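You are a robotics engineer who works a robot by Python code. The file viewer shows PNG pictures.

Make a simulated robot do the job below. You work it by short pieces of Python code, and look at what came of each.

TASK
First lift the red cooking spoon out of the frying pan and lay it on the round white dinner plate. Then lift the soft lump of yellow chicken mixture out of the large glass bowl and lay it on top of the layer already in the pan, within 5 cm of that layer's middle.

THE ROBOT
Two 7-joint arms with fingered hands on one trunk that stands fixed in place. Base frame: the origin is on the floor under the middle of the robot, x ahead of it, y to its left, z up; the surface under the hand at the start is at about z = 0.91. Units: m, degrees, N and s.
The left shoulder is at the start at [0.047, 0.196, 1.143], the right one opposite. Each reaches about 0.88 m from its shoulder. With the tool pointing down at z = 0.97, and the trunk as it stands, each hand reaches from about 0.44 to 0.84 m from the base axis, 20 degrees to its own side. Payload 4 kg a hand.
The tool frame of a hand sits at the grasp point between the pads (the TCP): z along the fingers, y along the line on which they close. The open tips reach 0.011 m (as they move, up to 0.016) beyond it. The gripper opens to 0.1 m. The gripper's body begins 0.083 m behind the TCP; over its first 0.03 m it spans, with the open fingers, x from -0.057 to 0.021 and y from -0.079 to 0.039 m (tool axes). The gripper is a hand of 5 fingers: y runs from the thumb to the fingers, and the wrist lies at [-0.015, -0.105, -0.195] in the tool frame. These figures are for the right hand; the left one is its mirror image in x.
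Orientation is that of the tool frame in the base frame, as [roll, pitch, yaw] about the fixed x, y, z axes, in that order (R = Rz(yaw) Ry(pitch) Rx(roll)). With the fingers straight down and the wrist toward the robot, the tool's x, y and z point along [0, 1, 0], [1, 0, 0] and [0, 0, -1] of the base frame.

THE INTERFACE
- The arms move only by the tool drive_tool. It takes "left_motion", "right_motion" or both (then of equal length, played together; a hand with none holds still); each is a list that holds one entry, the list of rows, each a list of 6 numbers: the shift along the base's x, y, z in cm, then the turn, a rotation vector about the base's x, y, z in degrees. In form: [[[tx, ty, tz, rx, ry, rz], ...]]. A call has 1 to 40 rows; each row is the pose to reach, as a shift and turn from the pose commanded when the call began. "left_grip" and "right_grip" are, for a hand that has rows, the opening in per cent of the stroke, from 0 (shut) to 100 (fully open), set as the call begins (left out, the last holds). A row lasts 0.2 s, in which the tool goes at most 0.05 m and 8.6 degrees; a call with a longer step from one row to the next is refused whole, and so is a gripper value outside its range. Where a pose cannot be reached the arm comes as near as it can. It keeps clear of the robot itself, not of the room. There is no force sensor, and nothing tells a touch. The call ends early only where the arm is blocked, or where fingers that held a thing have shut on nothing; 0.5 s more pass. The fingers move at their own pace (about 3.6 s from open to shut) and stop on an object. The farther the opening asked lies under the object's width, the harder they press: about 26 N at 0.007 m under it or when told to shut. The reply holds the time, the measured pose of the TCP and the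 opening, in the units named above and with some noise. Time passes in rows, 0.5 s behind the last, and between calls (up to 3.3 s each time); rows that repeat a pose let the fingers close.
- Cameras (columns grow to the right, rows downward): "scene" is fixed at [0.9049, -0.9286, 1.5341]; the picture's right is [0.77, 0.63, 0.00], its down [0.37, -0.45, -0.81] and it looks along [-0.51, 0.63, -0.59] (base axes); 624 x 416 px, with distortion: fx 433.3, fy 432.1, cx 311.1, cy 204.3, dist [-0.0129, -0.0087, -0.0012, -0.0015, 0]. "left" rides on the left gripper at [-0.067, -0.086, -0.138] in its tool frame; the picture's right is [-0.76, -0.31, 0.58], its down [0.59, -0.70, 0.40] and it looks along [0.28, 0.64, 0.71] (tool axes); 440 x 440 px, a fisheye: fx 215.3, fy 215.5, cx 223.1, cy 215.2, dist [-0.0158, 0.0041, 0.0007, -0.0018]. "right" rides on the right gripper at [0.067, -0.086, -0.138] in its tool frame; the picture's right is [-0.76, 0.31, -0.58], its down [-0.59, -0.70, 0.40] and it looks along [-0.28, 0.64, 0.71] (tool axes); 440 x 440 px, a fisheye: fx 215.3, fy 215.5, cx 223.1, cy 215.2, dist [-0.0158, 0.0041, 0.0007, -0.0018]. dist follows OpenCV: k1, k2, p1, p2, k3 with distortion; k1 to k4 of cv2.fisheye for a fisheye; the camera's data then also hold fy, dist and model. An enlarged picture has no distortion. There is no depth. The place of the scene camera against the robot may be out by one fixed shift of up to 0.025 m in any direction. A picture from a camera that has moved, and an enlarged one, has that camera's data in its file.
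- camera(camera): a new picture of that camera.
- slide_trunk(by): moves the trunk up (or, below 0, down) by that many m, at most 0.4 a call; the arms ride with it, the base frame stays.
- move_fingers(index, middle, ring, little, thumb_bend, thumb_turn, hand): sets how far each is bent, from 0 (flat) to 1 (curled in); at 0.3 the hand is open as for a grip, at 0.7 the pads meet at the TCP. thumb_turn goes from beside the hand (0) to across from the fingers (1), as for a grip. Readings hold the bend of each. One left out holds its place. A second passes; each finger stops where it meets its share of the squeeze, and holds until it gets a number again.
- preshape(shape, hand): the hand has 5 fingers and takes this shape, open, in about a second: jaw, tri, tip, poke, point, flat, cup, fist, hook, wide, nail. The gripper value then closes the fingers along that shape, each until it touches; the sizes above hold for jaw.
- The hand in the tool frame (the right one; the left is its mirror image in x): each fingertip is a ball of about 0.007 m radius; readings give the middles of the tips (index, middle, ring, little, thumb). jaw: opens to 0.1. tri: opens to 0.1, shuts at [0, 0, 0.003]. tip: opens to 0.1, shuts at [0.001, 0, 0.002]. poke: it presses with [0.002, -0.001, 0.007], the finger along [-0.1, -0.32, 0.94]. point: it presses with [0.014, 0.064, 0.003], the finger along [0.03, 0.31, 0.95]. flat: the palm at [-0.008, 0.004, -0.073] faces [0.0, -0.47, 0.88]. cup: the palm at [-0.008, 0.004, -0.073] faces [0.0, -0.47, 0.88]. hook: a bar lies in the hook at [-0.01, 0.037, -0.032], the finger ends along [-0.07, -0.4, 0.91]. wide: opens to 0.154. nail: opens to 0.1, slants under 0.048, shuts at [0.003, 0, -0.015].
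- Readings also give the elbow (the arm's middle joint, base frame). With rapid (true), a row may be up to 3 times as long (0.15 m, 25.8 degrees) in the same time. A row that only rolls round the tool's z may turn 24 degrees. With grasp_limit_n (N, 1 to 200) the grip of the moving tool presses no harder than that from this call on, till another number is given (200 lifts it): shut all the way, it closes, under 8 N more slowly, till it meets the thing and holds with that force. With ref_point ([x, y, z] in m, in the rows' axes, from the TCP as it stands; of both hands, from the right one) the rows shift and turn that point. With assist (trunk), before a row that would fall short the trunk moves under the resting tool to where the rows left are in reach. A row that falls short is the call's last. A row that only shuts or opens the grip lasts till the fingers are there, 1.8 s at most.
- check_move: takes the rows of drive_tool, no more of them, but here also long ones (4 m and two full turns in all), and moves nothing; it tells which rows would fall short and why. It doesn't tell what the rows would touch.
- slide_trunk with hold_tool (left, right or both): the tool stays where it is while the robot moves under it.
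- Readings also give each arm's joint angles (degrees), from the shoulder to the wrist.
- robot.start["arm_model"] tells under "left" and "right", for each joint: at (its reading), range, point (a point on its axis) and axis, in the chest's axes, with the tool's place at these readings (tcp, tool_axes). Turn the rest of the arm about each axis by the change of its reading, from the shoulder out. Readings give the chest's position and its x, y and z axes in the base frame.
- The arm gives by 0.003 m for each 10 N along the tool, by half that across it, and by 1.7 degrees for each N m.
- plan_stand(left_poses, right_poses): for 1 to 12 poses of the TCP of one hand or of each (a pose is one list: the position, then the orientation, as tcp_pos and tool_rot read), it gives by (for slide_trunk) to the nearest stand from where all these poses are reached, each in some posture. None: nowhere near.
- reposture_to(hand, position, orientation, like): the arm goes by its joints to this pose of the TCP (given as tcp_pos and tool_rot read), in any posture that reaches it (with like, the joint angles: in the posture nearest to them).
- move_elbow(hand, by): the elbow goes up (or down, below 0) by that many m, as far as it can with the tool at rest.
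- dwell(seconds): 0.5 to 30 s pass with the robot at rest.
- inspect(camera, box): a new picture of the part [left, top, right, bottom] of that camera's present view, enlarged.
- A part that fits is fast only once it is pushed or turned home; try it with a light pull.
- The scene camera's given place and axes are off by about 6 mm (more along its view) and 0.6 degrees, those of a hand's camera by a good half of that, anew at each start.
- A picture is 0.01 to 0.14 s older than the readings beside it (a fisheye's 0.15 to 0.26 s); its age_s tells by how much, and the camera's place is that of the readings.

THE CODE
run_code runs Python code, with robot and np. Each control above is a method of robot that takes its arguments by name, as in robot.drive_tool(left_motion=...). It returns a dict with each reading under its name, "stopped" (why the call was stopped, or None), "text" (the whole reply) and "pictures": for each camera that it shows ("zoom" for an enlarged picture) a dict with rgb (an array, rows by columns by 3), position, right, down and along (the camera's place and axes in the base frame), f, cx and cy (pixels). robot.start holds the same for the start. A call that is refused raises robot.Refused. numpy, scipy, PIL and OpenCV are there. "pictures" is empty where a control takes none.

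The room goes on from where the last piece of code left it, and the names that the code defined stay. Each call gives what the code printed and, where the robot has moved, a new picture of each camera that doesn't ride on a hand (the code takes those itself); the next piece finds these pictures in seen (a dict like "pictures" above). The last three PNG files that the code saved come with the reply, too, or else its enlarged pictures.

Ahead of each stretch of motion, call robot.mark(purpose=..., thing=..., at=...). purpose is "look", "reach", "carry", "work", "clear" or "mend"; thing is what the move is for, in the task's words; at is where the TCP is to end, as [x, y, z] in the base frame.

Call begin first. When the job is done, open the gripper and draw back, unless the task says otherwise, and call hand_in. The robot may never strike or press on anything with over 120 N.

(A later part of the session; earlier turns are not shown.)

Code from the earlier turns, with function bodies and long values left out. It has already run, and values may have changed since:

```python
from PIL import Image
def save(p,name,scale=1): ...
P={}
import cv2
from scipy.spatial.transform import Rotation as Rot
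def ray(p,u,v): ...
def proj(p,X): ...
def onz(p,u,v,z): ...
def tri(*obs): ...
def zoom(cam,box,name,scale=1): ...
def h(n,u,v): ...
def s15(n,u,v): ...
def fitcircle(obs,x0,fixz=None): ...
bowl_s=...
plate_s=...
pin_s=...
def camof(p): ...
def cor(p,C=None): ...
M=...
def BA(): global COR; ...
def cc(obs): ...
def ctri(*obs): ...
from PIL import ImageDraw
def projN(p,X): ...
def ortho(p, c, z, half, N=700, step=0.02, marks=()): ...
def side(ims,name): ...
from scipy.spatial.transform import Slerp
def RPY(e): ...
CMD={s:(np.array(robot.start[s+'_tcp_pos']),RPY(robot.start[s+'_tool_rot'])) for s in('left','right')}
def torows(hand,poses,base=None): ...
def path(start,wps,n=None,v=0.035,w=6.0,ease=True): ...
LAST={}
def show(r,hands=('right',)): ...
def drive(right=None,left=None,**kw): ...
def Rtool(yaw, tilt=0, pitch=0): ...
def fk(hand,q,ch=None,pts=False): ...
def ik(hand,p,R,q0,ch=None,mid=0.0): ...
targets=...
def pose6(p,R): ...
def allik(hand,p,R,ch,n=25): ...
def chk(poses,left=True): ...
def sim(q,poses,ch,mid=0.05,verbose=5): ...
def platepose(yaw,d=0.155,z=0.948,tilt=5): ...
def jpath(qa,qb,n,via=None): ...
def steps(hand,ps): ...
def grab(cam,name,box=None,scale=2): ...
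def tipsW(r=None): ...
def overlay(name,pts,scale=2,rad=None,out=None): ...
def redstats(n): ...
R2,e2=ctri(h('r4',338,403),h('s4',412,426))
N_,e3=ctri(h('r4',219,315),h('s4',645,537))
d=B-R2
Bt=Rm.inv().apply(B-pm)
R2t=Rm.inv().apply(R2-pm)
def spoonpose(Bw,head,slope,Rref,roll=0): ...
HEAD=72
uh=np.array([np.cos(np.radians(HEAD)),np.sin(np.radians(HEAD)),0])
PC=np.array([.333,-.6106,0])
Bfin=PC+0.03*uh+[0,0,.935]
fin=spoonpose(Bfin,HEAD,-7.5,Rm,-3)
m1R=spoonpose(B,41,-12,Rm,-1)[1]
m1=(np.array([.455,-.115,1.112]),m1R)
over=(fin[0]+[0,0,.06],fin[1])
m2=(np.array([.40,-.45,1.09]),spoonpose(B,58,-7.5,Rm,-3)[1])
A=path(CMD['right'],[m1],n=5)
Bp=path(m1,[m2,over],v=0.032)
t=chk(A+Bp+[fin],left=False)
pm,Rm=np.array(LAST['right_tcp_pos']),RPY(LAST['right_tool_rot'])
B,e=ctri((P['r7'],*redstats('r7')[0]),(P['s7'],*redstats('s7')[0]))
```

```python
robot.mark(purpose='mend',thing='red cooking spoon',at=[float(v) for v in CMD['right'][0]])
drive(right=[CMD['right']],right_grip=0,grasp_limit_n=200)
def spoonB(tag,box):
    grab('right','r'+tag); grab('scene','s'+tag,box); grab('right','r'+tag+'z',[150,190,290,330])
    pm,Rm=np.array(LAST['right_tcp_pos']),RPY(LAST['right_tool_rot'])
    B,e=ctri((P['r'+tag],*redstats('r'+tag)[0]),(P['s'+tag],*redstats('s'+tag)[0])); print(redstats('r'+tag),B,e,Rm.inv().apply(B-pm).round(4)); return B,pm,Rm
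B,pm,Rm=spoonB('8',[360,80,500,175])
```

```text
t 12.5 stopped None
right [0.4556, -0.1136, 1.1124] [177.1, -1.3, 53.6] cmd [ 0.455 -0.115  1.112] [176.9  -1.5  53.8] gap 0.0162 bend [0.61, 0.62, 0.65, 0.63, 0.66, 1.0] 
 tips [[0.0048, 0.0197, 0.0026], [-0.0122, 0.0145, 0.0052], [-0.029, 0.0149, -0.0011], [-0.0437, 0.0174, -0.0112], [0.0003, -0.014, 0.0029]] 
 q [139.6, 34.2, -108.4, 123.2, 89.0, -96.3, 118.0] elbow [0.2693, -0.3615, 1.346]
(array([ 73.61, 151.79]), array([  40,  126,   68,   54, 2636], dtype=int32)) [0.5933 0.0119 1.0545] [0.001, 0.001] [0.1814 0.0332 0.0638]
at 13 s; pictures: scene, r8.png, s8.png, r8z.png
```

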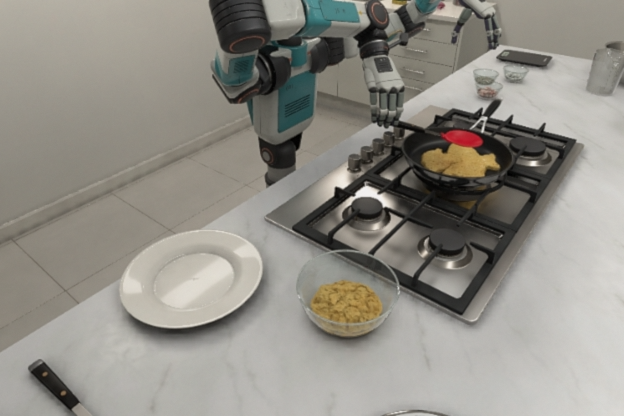

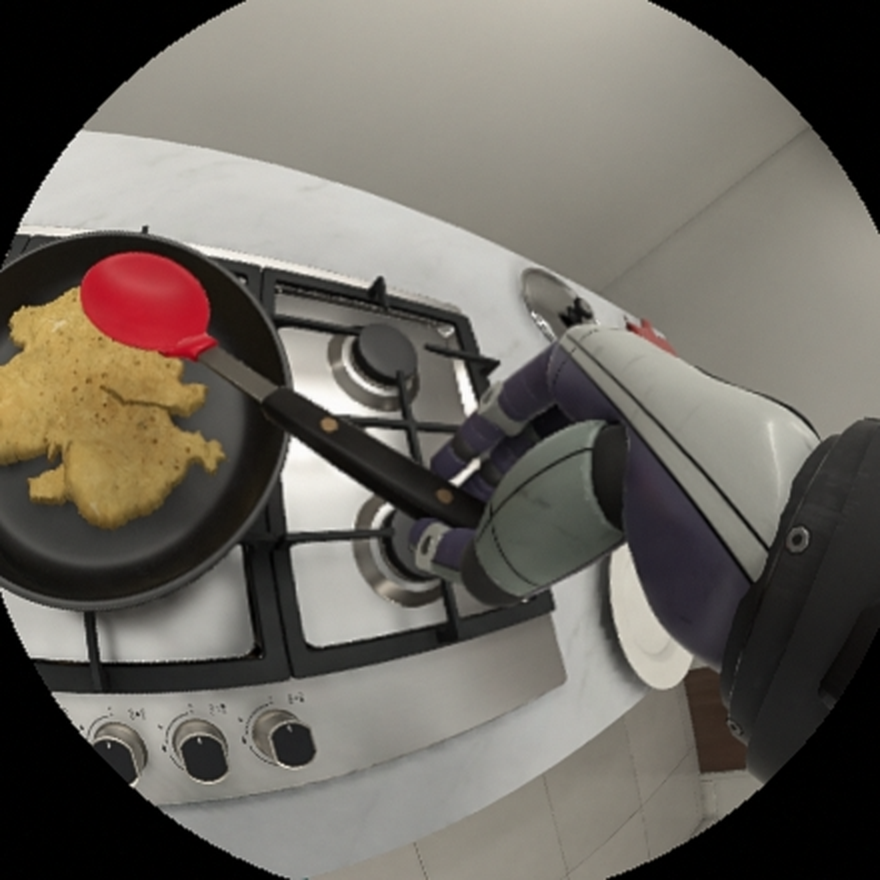

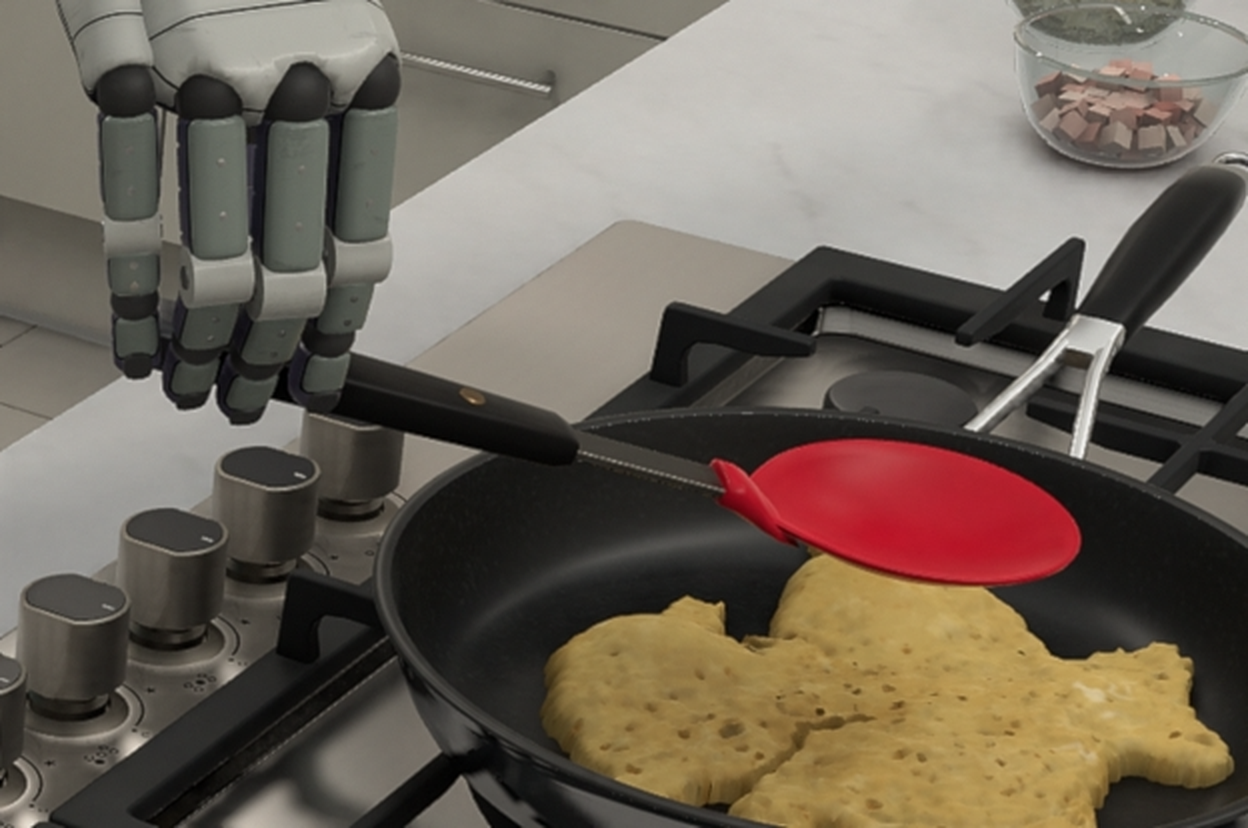

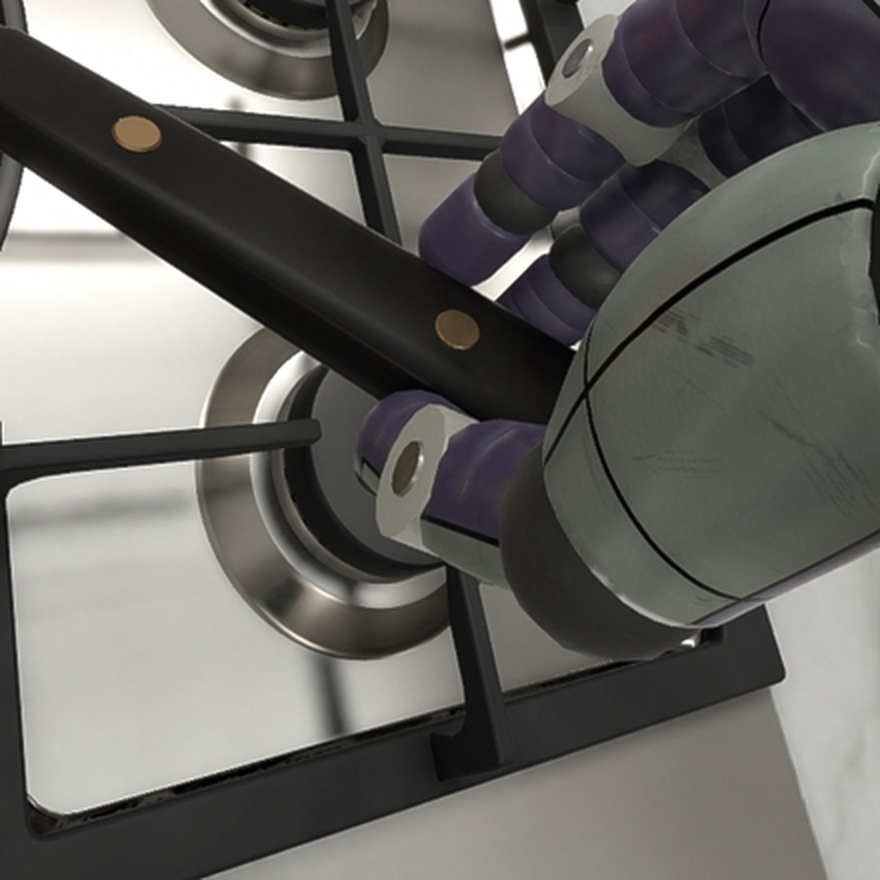

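```python
R2,e=ctri(h('r8z',137,133),h('s8',473,397)); print(R2,e)
Bt=Rm.inv().apply(B-pm); R2t=Rm.inv().apply(R2-pm); d=B-R2; print('head,slope',np.degrees(np.arctan2(d[1],d[0])),np.degrees(np.arctan2(d[2],np.hypot(*d[:2]))))
over=spoonpose(Bfin+[0,0,.07],HEAD,-17,Rm,0); fin=spoonpose(Bfin,HEAD,-7.5,Rm,-3); print(over[0],over[1].as_euler('xyz',degrees=True),fin[0],fin[1].as_euler('xyz',degrees=True))
def smooth(start,wps,n,k=1.0):
    ps=[start]+path(start,wps,n=400,ease=False)
    a=np.arange(1,n+1)/n; a=(1-k)*a+k*(3*a**2-2*a**3)
    return [ps[int(round(x*400))] for x in a]
midR=Slerp([0,1],Rot.concatenate([CMD['right'][1],over[1]]))(0.45)
C=smooth(CMD['right'],[(np.array([.395,-.42,1.108]),midR),over],25)
print(steps('right',C)); t=chk(C+[fin],left=False); print(t)
if t.startswith('every'):
    robot.mark(purpose='carry',thing='red cooking spoon',at=[float(v) for v in fin[0]])
    drive(right=C)
    B,pm,Rm=spoonB('9',[20,170,280,345])
```

```text
[ 0.5022 -0.0781  1.0967] [0.0006, 0.0006]
head,slope 44.65199015787584 -18.238838538796685
[ 0.27724144 -0.7579492   1.05886168] [176.9071409   -2.52375206  80.95444445] [ 0.27544546 -0.76406423  0.95681388] [172.40864132 -11.40774294  82.14079113]
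(np.float64(0.04002468861902692), np.float64(1.6712298256647795))
every row is in reach
t 17.8 stopped None
right [0.2768, -0.7569, 1.059] [176.9, -2.5, 81.1] cmd [ 0.2772 -0.7579  1.0589] [176.9  -2.5  81. ] gap 0.0154 bend [0.6, 0.62, 0.65, 0.63, 0.66, 1.0] 
 tips [[0.0064, 0.0205, 0.003], [-0.0122, 0.0145, 0.0052], [-0.029, 0.0149, -0.0011], [-0.0437, 0.0174, -0.0112], [0.0003, -0.014, 0.0029]] 
 q [146.2, 106.6, -93.6, 66.1, 81.4, -92.5, -32.3] elbow [0.0048, -0.5312, 1.0874]
(array([ 75.22, 153.87]), array([  43,  129,   66,   52, 2430], dtype=int32)) [ 0.3373 -0.5859  1.0057] [0.0005, 0.0005] [0.1758 0.03   0.0627]
at 18 s; pictures: scene, r9.png, s9.png, r9z.png
```

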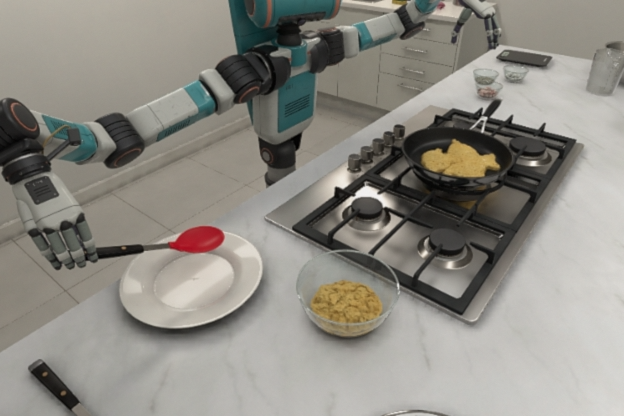

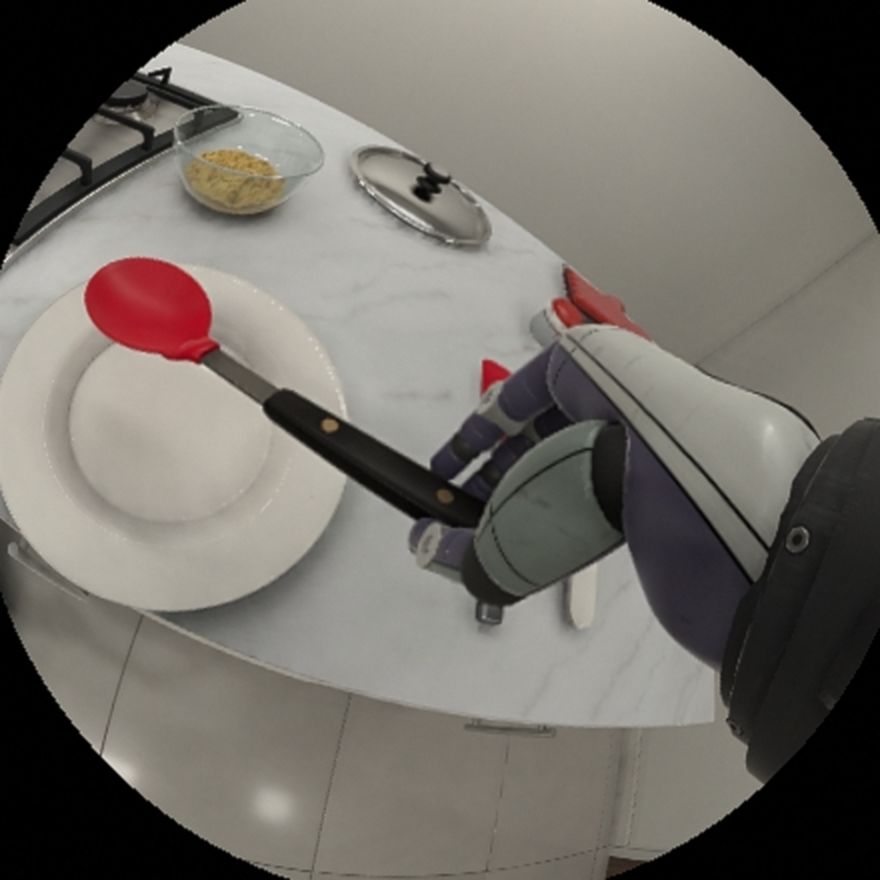

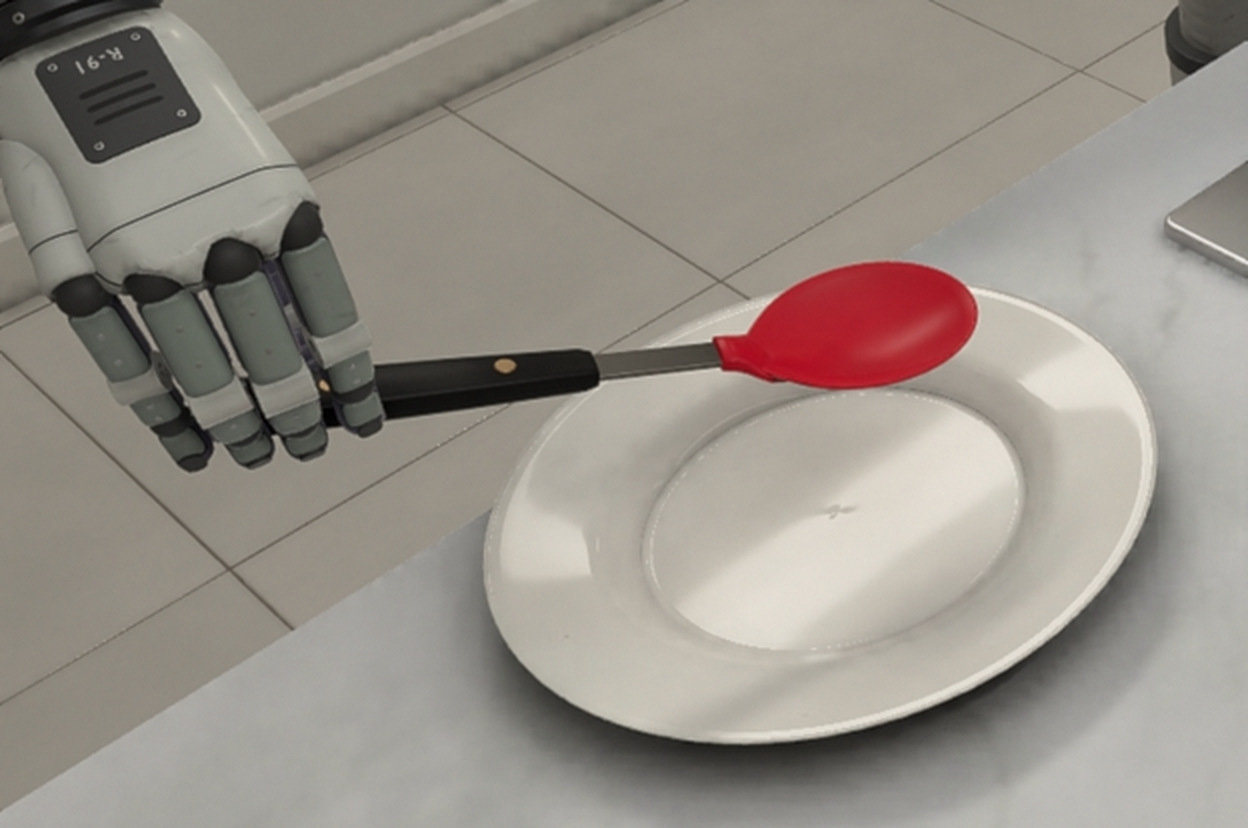

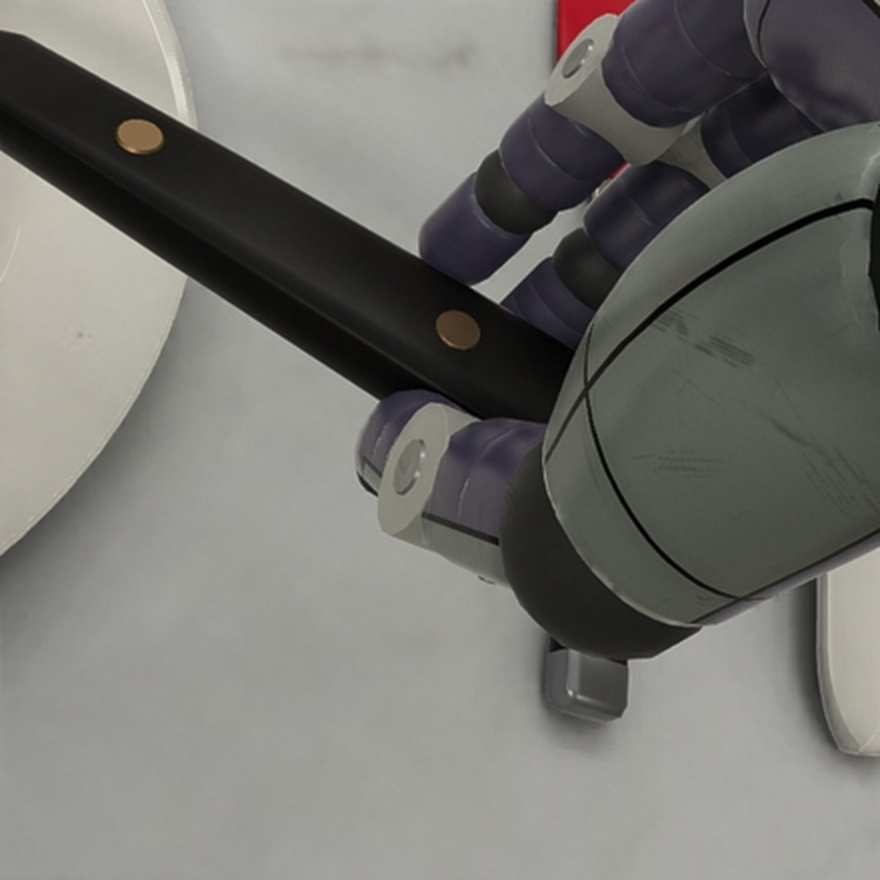

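```python
R2,e=ctri(h('r9z',140,136),h('s9',505,366)); R1,e1=ctri(h('r9z',458,330),h('s9',321,385)); print(R2,e,R1,e1,np.linalg.norm(R2-R1))
print('speck',ctri(h('r9z',81,335),h('s9',566,636)),ctri(h('r9z',81,335),*M['speck']))
pr=[h('r9',*q) for q in [(215,268),(290,312),(335,370),(343,490),(300,556),(240,595),(170,610),(90,594),(30,547),(3,385),(50,303)]]
pi_=[h('r9',*q) for q in [(69,425),(85,375),(95,490),(165,521),(230,505),(268,460)]]
print(fitcircle(cc(plate_s+pr),[.35,-.55,.93,.12]),fitcircle(cc(pin_s+pi_),[.35,-.55,.93,.08]))
d=B-R2; print('head,slope',np.degrees(np.arctan2(d[1],d[0])),np.degrees(np.arctan2(d[2],np.hypot(*d[:2]))))
grab('right','r9b',[80,45,170,115])
print('spatula end',onz(*cc([h('r9z',588,690)])[0],.925))
```

```text
[ 0.2971 -0.705   1.0473] [0.0005, 0.0005] [ 0.2787 -0.757   1.0651] [0.0022, 0.0022] 0.05796033126199336
speck (array([ 0.3184, -0.7262,  0.9358]), [0.0005, 0.0005]) (array([ 0.319 , -0.7264,  0.9355]), [0.0006, 0.0006, 0.0004])
(array([ 0.3321, -0.6105,  0.9368,  0.1342]), np.float64(0.0048)) (array([ 0.3332, -0.6109,  0.9196,  0.0778]), np.float64(0.0028))
head,slope 71.34884171461562 -18.311596451657373
spatula end [ 0.28676362 -0.89237119  0.925     ]
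at 18 s; pictures: r9b.png
```

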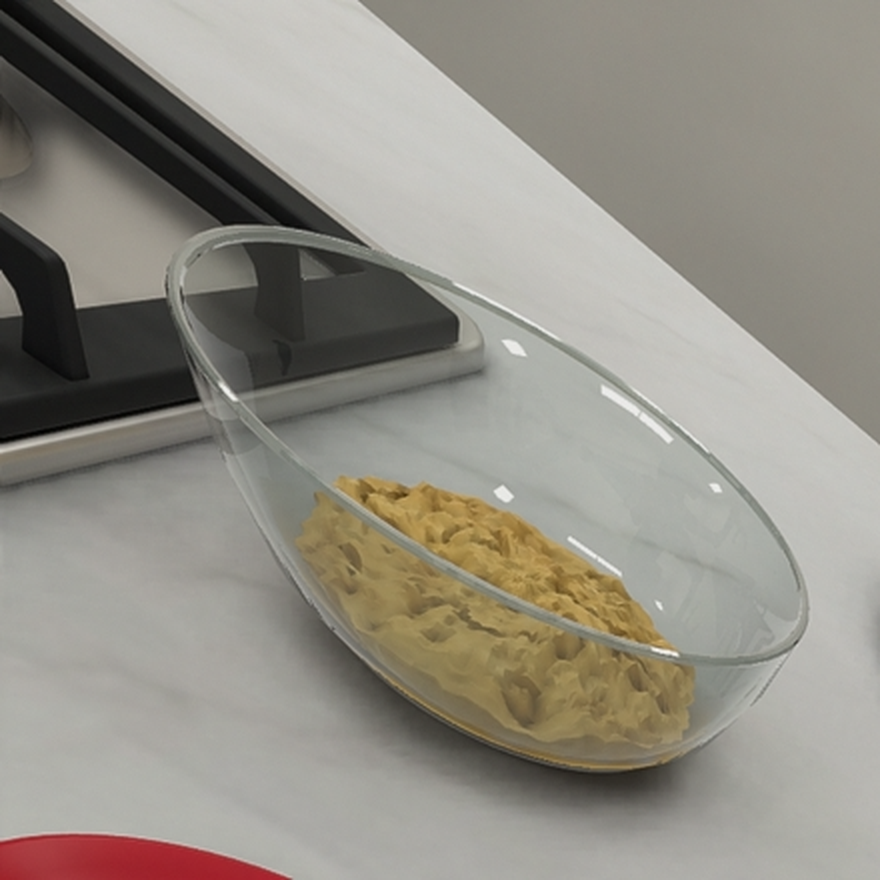

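```python
Bt=Rm.inv().apply(B-pm); R2t=Rm.inv().apply(R2-pm); R1t=Rm.inv().apply(R1-pm)
Bfin=PC+0.033*uh+[0,0,.933]
fin=spoonpose(Bfin,HEAD,-7.0,Rm,-3); print(fin[0],fin[1].as_euler('xyz',degrees=True),'R1',fin[0]+fin[1].apply(R1t))
T=fin[0]+fin[1].apply(np.array(LAST['right_fingertips'])); print(T.round(3),np.linalg.norm(T[:,:2]-PC[:2],axis=1).round(3))
D=smooth(CMD['right'],[fin],9); t=chk(D,left=False); print(t)
if t.startswith('every'):
    robot.mark(purpose='carry',thing='red cooking spoon',at=[float(v) for v in fin[0]])
    drive(right=D)
    B,pm,Rm=spoonB('10',[50,200,280,355])
```

```text
[ 0.28281912 -0.75760314  0.94956207] [171.93212886 -13.09887259  83.08927759] R1 [ 0.28405196 -0.75872173  0.95573125]
[[ 0.304 -0.754  0.951]
 [ 0.296 -0.771  0.944]
 [ 0.294 -0.788  0.946]
 [ 0.293 -0.805  0.953]
 [ 0.27  -0.755  0.945]] [0.146 0.164 0.182 0.198 0.157]
every row is in reach
t 20.6 stopped None
right [0.2834, -0.7552, 0.9513] [172.0, -12.8, 83.0] cmd [ 0.2828 -0.7576  0.9496] [171.9 -13.1  83.1] gap 0.0151 bend [0.6, 0.62, 0.65, 0.63, 0.66, 1.0] 
 tips [[0.0045, 0.0211, 0.0024], [-0.0128, 0.0149, 0.0054], [-0.0283, 0.014, -0.0014], [-0.0437, 0.0174, -0.0112], [-0.0004, -0.0132, 0.0034]] 
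 q [147.8, 112.6, -108.7, 58.4, 97.2, -80.9, -40.7] elbow [-0.0074, -0.5275, 1.0524]
(array([ 79.33, 152.14]), array([  47,  128,   64,   51, 2343], dtype=int32)) [ 0.3522 -0.5791  0.9315] [0.0003, 0.0003] [0.1742 0.038  0.0658]
at 21 s; pictures: scene, r10.png, s10.png, r10z.png
```

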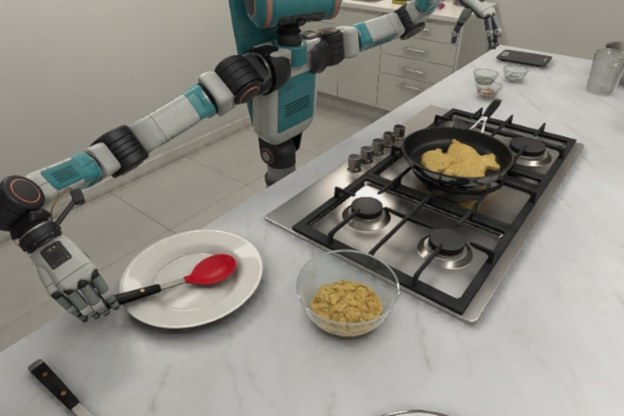

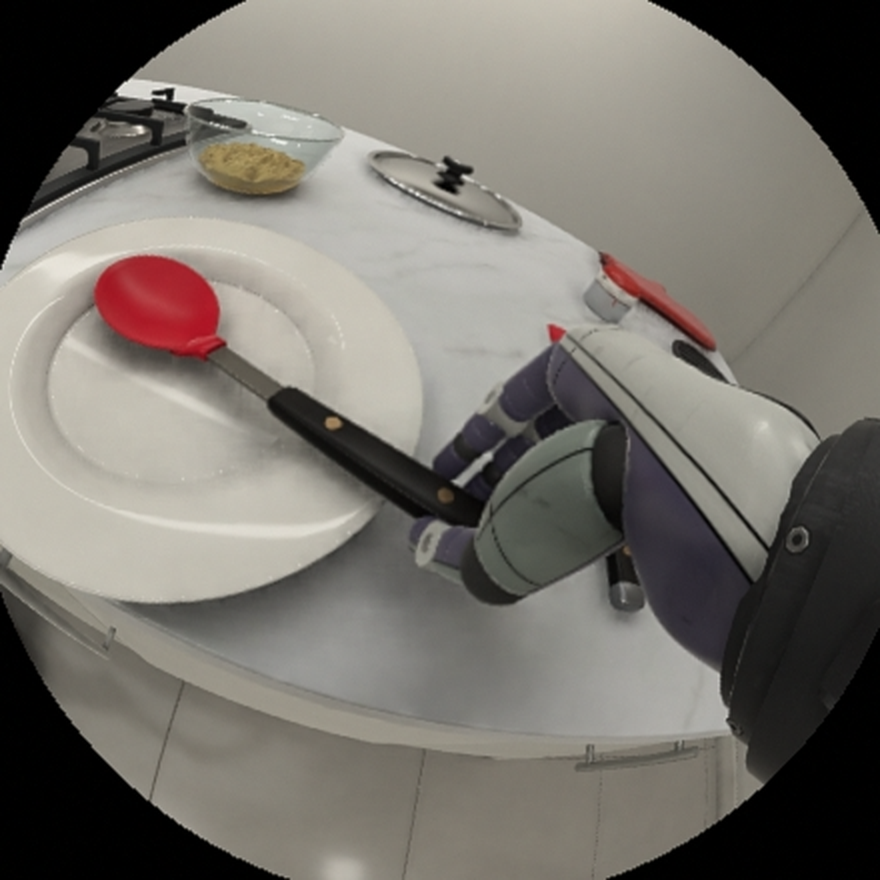

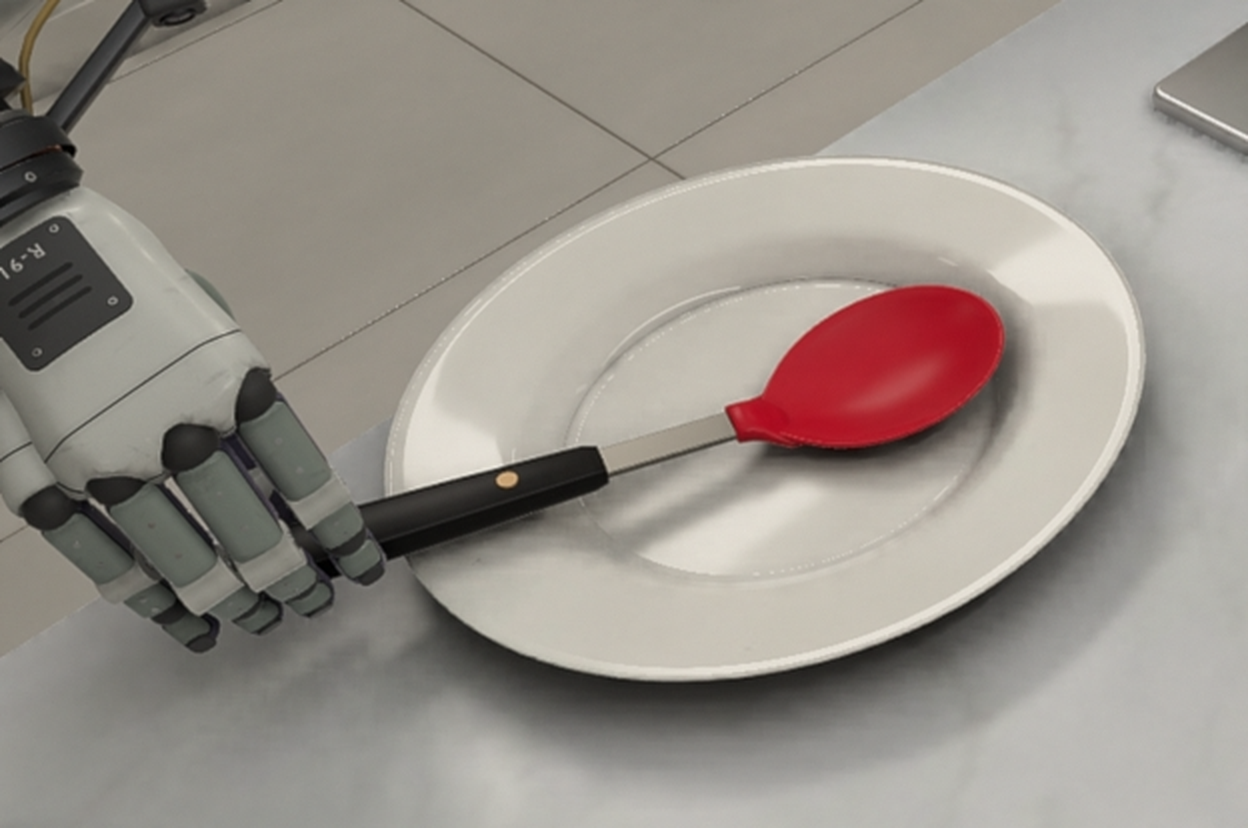

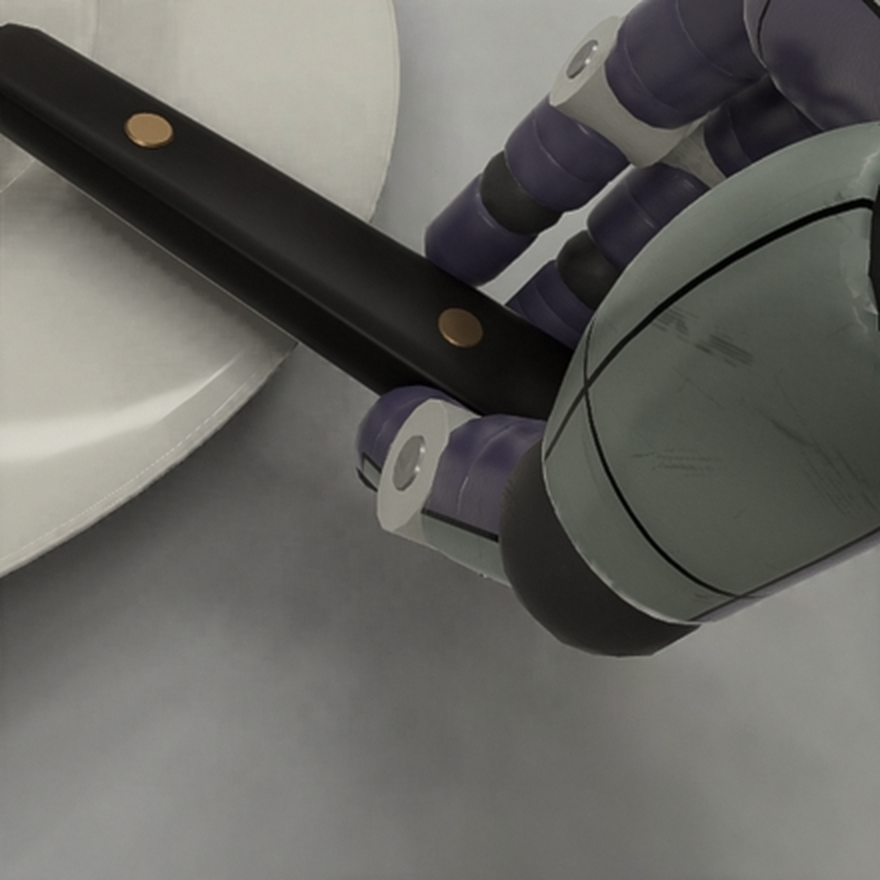

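```python
print(ctri(h('r10z',149,130),h('s10',507,479)))
grab('right','r10b',[85,40,180,110])
robot.mark(purpose='clear',thing='red cooking spoon',at=[float(v) for v in fin[0]+[0,0,.07]])
drive(right=[CMD['right']],right_grip=55)
B,pm,Rm=spoonB('11',[50,200,280,355])
# side view of the bowl on an upright plane through its axis
def sideview(p,c,half=0.11,N=900,z0=0.90,z1=1.01):
    q=cor(p); d=np.array([c[0],c[1],0])-q['position']; d[2]=0; d/=np.linalg.norm(d); rt=np.array([d[1],-d[0],0])
    s=N/(2*half); H=int((z1-z0)*s); a=np.linspace(-half,half,N); z=np.linspace(z1,z0,H)
    X=np.array([c[0],c[1],0])+a[None,:,None]*rt+z[:,None,None]*np.array([0,0,1.])
    uv=projN(q,X).astype(np.float32); im=Image.fromarray(cv2.remap(p['rgb'],uv[...,0],uv[...,1],cv2.INTER_CUBIC)); dr=ImageDraw.Draw(im,'RGBA')
    for zz in np.arange(z0,z1,.01): v=(z1-zz)*s; dr.line([(0,v),(N,v)],fill=(0,120,255,60)); dr.text((0,v-10),f'{zz:.2f}',fill=(255,0,255))
    for aa in np.arange(-.1,.101,.01): u_=(aa+half)*s; dr.line([(u_,0),(u_,H)],fill=(0,120,255,60)); dr.text((u_,0),f'{aa*100:.0f}',fill=(255,0,255))
    return im
def stack(ims,name):
    o=Image.new('RGB',(max(i.width for i in ims),sum(i.height for i in ims)));y=0
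    for i in ims:o.paste(i,(0,y));y+=i.height
    o.save(name)
stack([sideview(P['r10b'],(.612,-.493)),sideview(P['r9b'],(.612,-.493))],'side.png')
```

```text
(array([ 0.3077, -0.7031,  0.9491]), [0.0004, 0.0004])
t 22.5 stopped None
right [0.2833, -0.7551, 0.9516] [172.0, -12.9, 83.0] cmd [ 0.2828 -0.7576  0.9496] [171.9 -13.1  83.1] gap 0.0577 bend [0.45, 0.48, 0.48, 0.49, 0.47, 1.0] 
 tips [[0.0057, 0.0392, 0.0042], [-0.0108, 0.0342, 0.0045], [-0.0278, 0.0351, 0.0013], [-0.0428, 0.0373, -0.0136], [-0.0003, -0.0361, 0.0028]] 
 q [147.9, 112.6, -108.7, 58.3, 97.3, -81.0, -40.7] elbow [-0.0074, -0.5275, 1.0524]
(array([ 78.95, 153.39]), array([  47,  128,   65,   52, 2482], dtype=int32)) [ 0.3512 -0.5792  0.9312] [0.0003, 0.0003] [0.1737 0.0371 0.0665]
at 23 s; pictures: scene, s11.png, r11z.png, side.png
```

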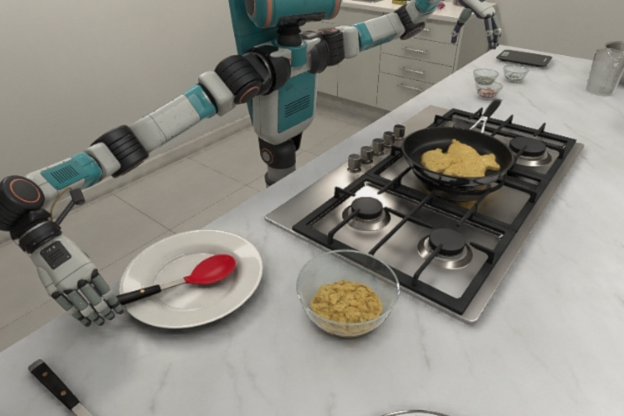

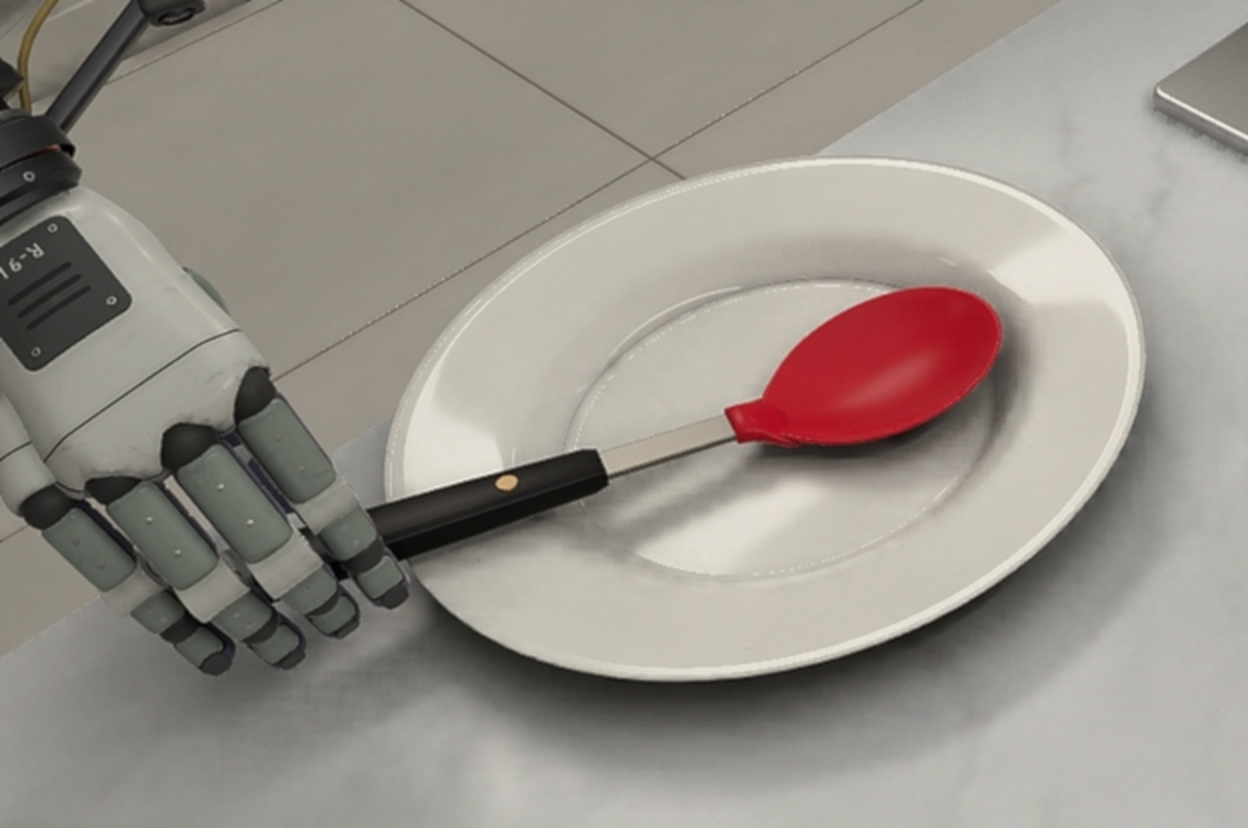

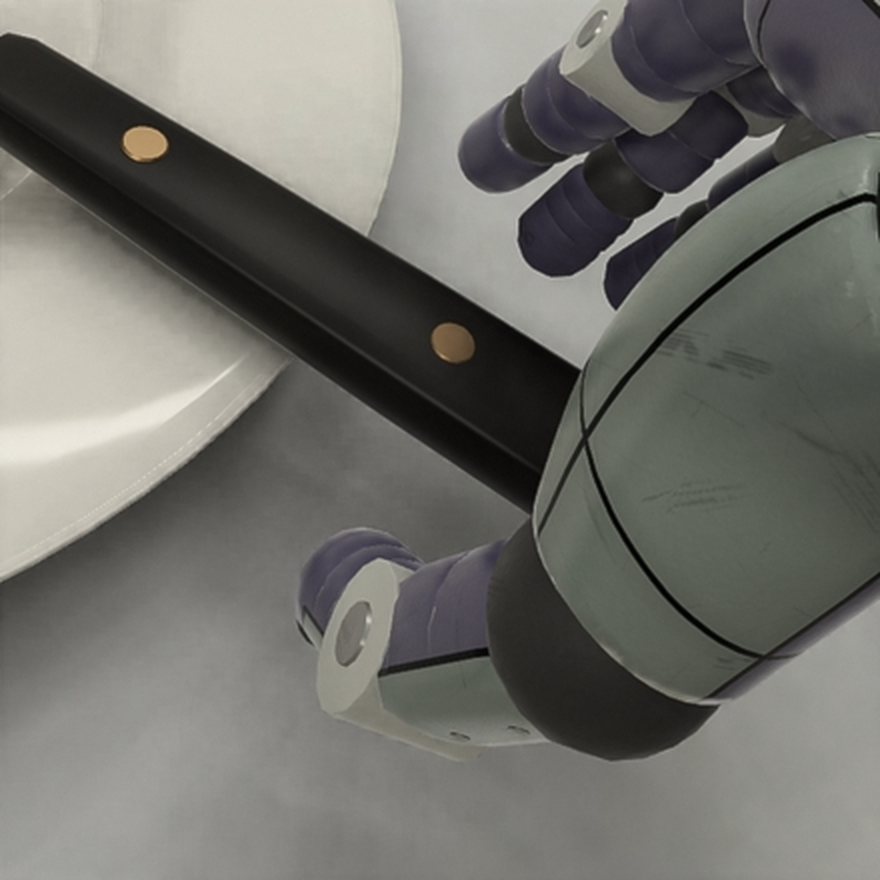

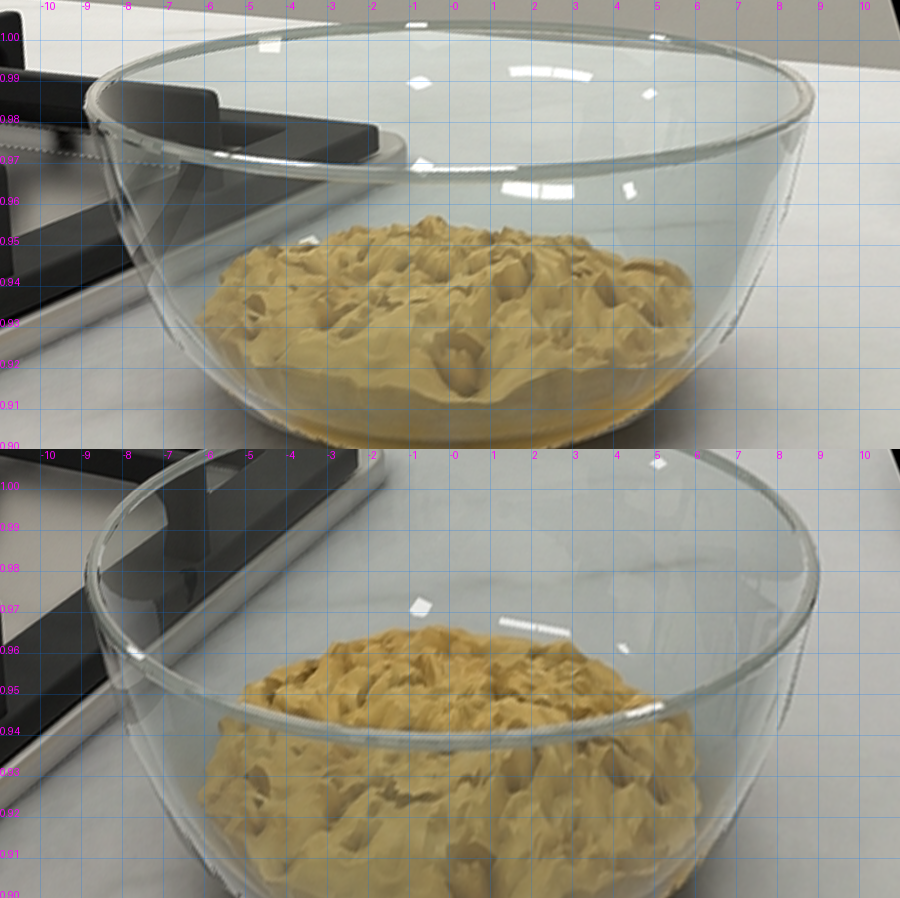

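```python
BC=np.array([0.6122,-0.493,0]); YB=70; Rb=Rtool(YB)
off=Rb.apply([0.008,-0.002,0]); pb=BC+off; print(pb)
up=(fin[0]+[0.004,0,.06],fin[1])
E=path(CMD['right'],[up,(np.array([.40,-.665,1.055]),Rtool(78,-8,-5)),(pb+[0,0,1.055],Rb)],v=0.032)
print(len(E),steps('right',E)); t=chk(E+[(pb+[0,0,.93],Rb),(pb+[0,0,1.08],Rb),targets['panup'],targets['pan']],left=False); print(t)
if t.startswith('every'):
    k=4; print(E[k-1][0])
    robot.mark(purpose='reach',thing='lump of chicken mixture',at=[float(v) for v in pb+[0,0,.935]])
    drive(right=E,right_grip=100)
    grab('right','r12'); grab('right','r12z',[130,190,290,350]); grab('scene','s12',[250,190,450,345])
```

```text
[ 6.13056776e-01 -4.84798419e-01 -2.44929360e-19]
21 (np.float64(0.03509557192464287), np.float64(1.3947378758255786))
every row is in reach
[ 0.28873536 -0.75682859  1.01452507]
t 27.4 stopped None
right [0.613, -0.4842, 1.0561] [179.9, 0.0, 70.0] cmd [ 0.6131 -0.4848  1.055 ] [180.   0.  70.] gap 0.0994 bend [0.3, 0.3, 0.29, 0.3, 0.28, 0.98] 
 tips [[0.0069, 0.0566, 0.0003], [-0.0103, 0.0568, 0.0043], [-0.0286, 0.0575, 0.0006], [-0.0435, 0.0527, -0.021], [0.0005, -0.0574, 0.0036]] 
 q [129.2, 65.8, -119.5, 80.9, 81.7, -62.9, 36.4] elbow [0.1927, -0.4964, 1.2258]
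at 27 s; pictures: scene, r12.png, r12z.png, s12.png
```

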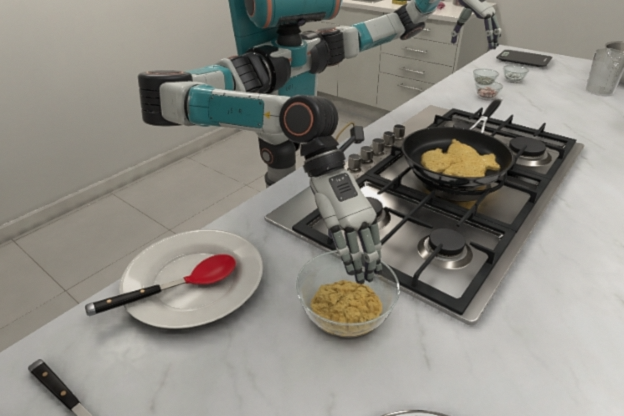

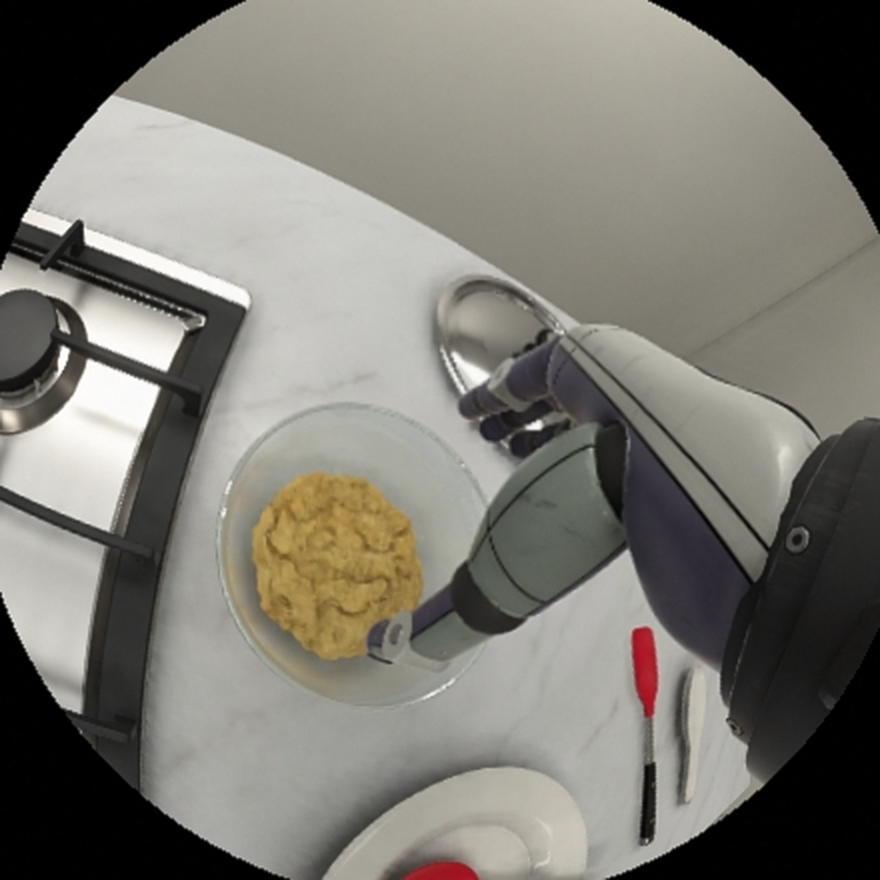

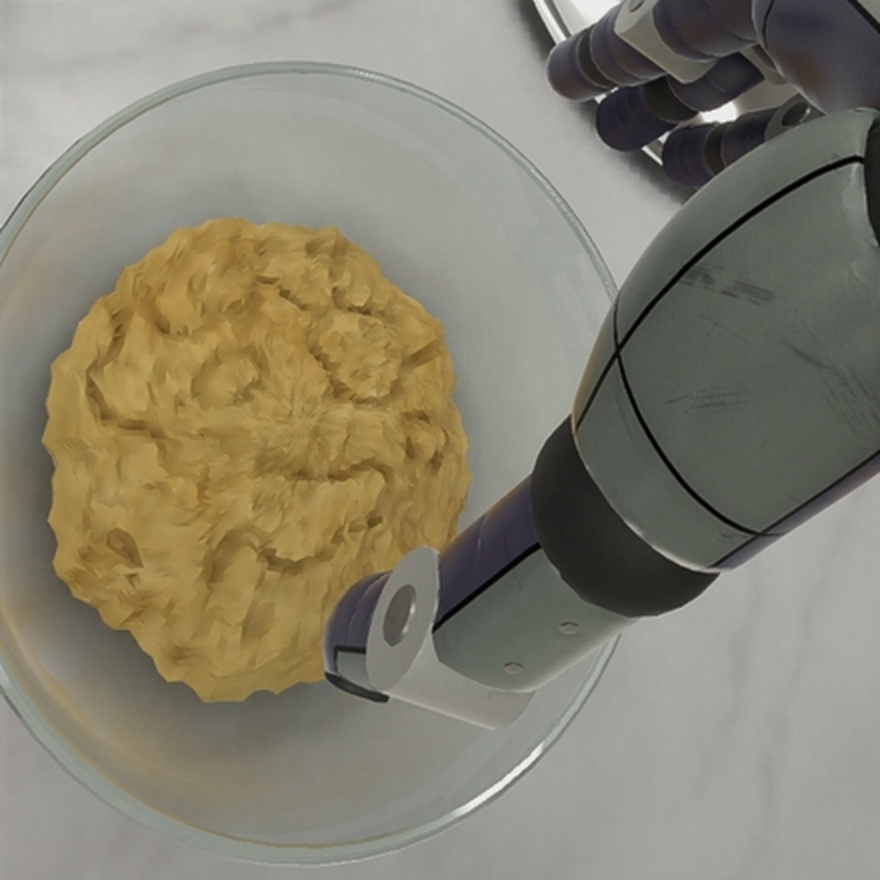

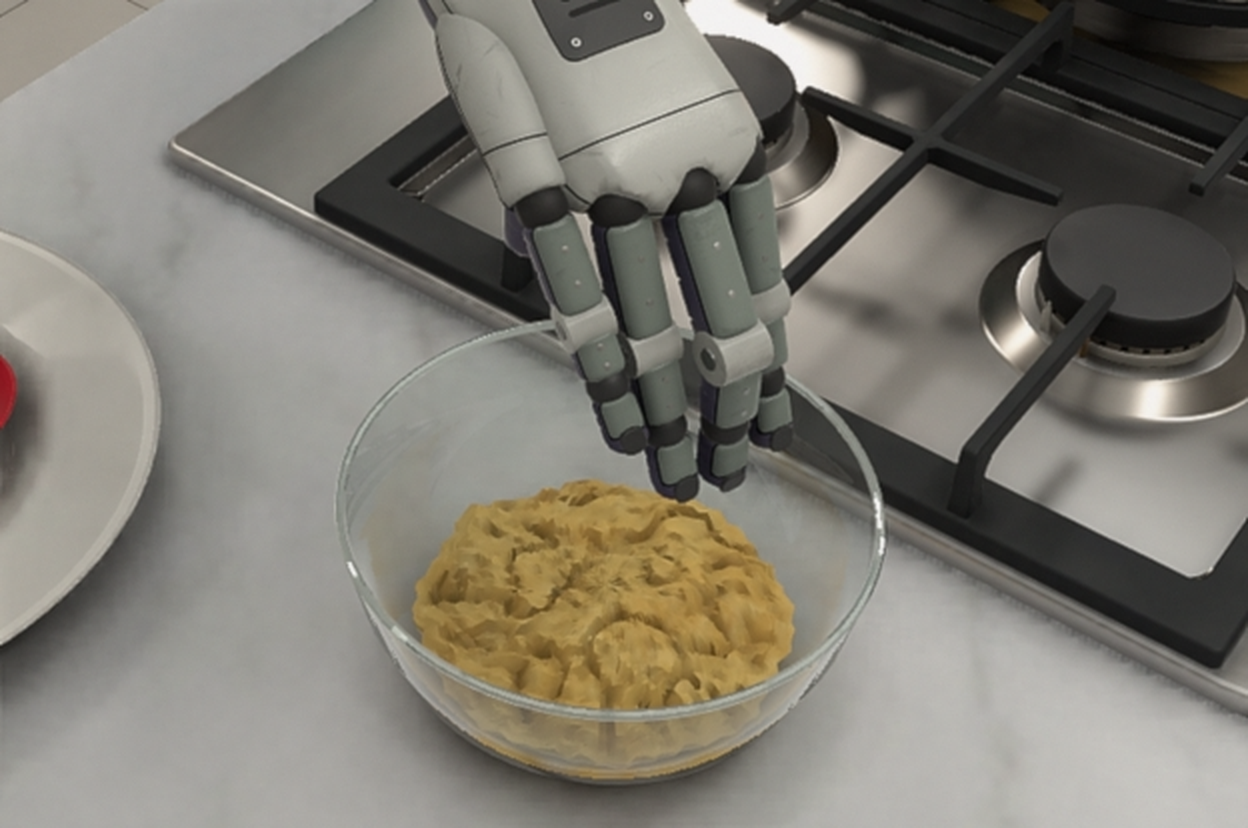

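```python
br=[h('r12z',*q) for q in [(285,61),(400,78),(520,157),(600,265),(150,101),(60,172),(2,250),(2,685),(80,785),(180,843),(300,865),(420,848),(520,787),(600,680)]]
print(fitcircle(cc(br),[.61,-.49,.987,.088],fixz=.987),fitcircle(cc(br+bowl_s),[.61,-.49,.987,.088]))
print('pole',ctri(h('r12z',298,422),*M['pole']),onz(*cc([h('r12z',298,422)])[0],.9503))
r=robot.preshape(shape='wide',hand='right'); LAST.update(r); show(r)
side([ortho(P['r12z'],(.612,-.493),.934,.1,N=900,marks=[(.6122,-.493,.06),(.6122,-.493,.068)]+[t[:2] for t in tipsW()])],'ob.png')
grab('right','r13'); grab('scene','s13',[250,190,450,345])
```

```text
(array([ 0.6129, -0.4943,  0.987 ,  0.0881]), np.float64(0.0017)) (array([ 0.6125, -0.4931,  0.9889,  0.0874]), np.float64(0.0014))
pole (array([ 0.6135, -0.4926,  0.9496]), [0.0014, 0.0008, 0.0011]) [ 0.61335133 -0.49079317  0.9503    ]
t 28.3 stopped None
right [0.6135, -0.4842, 1.0565] [179.9, 0.0, 70.0] cmd [ 0.6131 -0.4848  1.055 ] [180.   0.  70.] gap 0.1523 bend [0.11, 0.15, 0.12, 0.0, 0.0, 1.0] 
 tips [[0.0062, 0.0814, -0.02], [-0.0108, 0.082, -0.0138], [-0.0275, 0.0823, -0.0178], [-0.0454, 0.0733, -0.0389], [0.0003, -0.0837, -0.0127]] 
 q [129.2, 65.7, -119.5, 80.8, 81.8, -62.9, 36.3] elbow [0.1927, -0.4964, 1.2258]
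at 28 s; pictures: scene, ob.png, r13.png, s13.png
```

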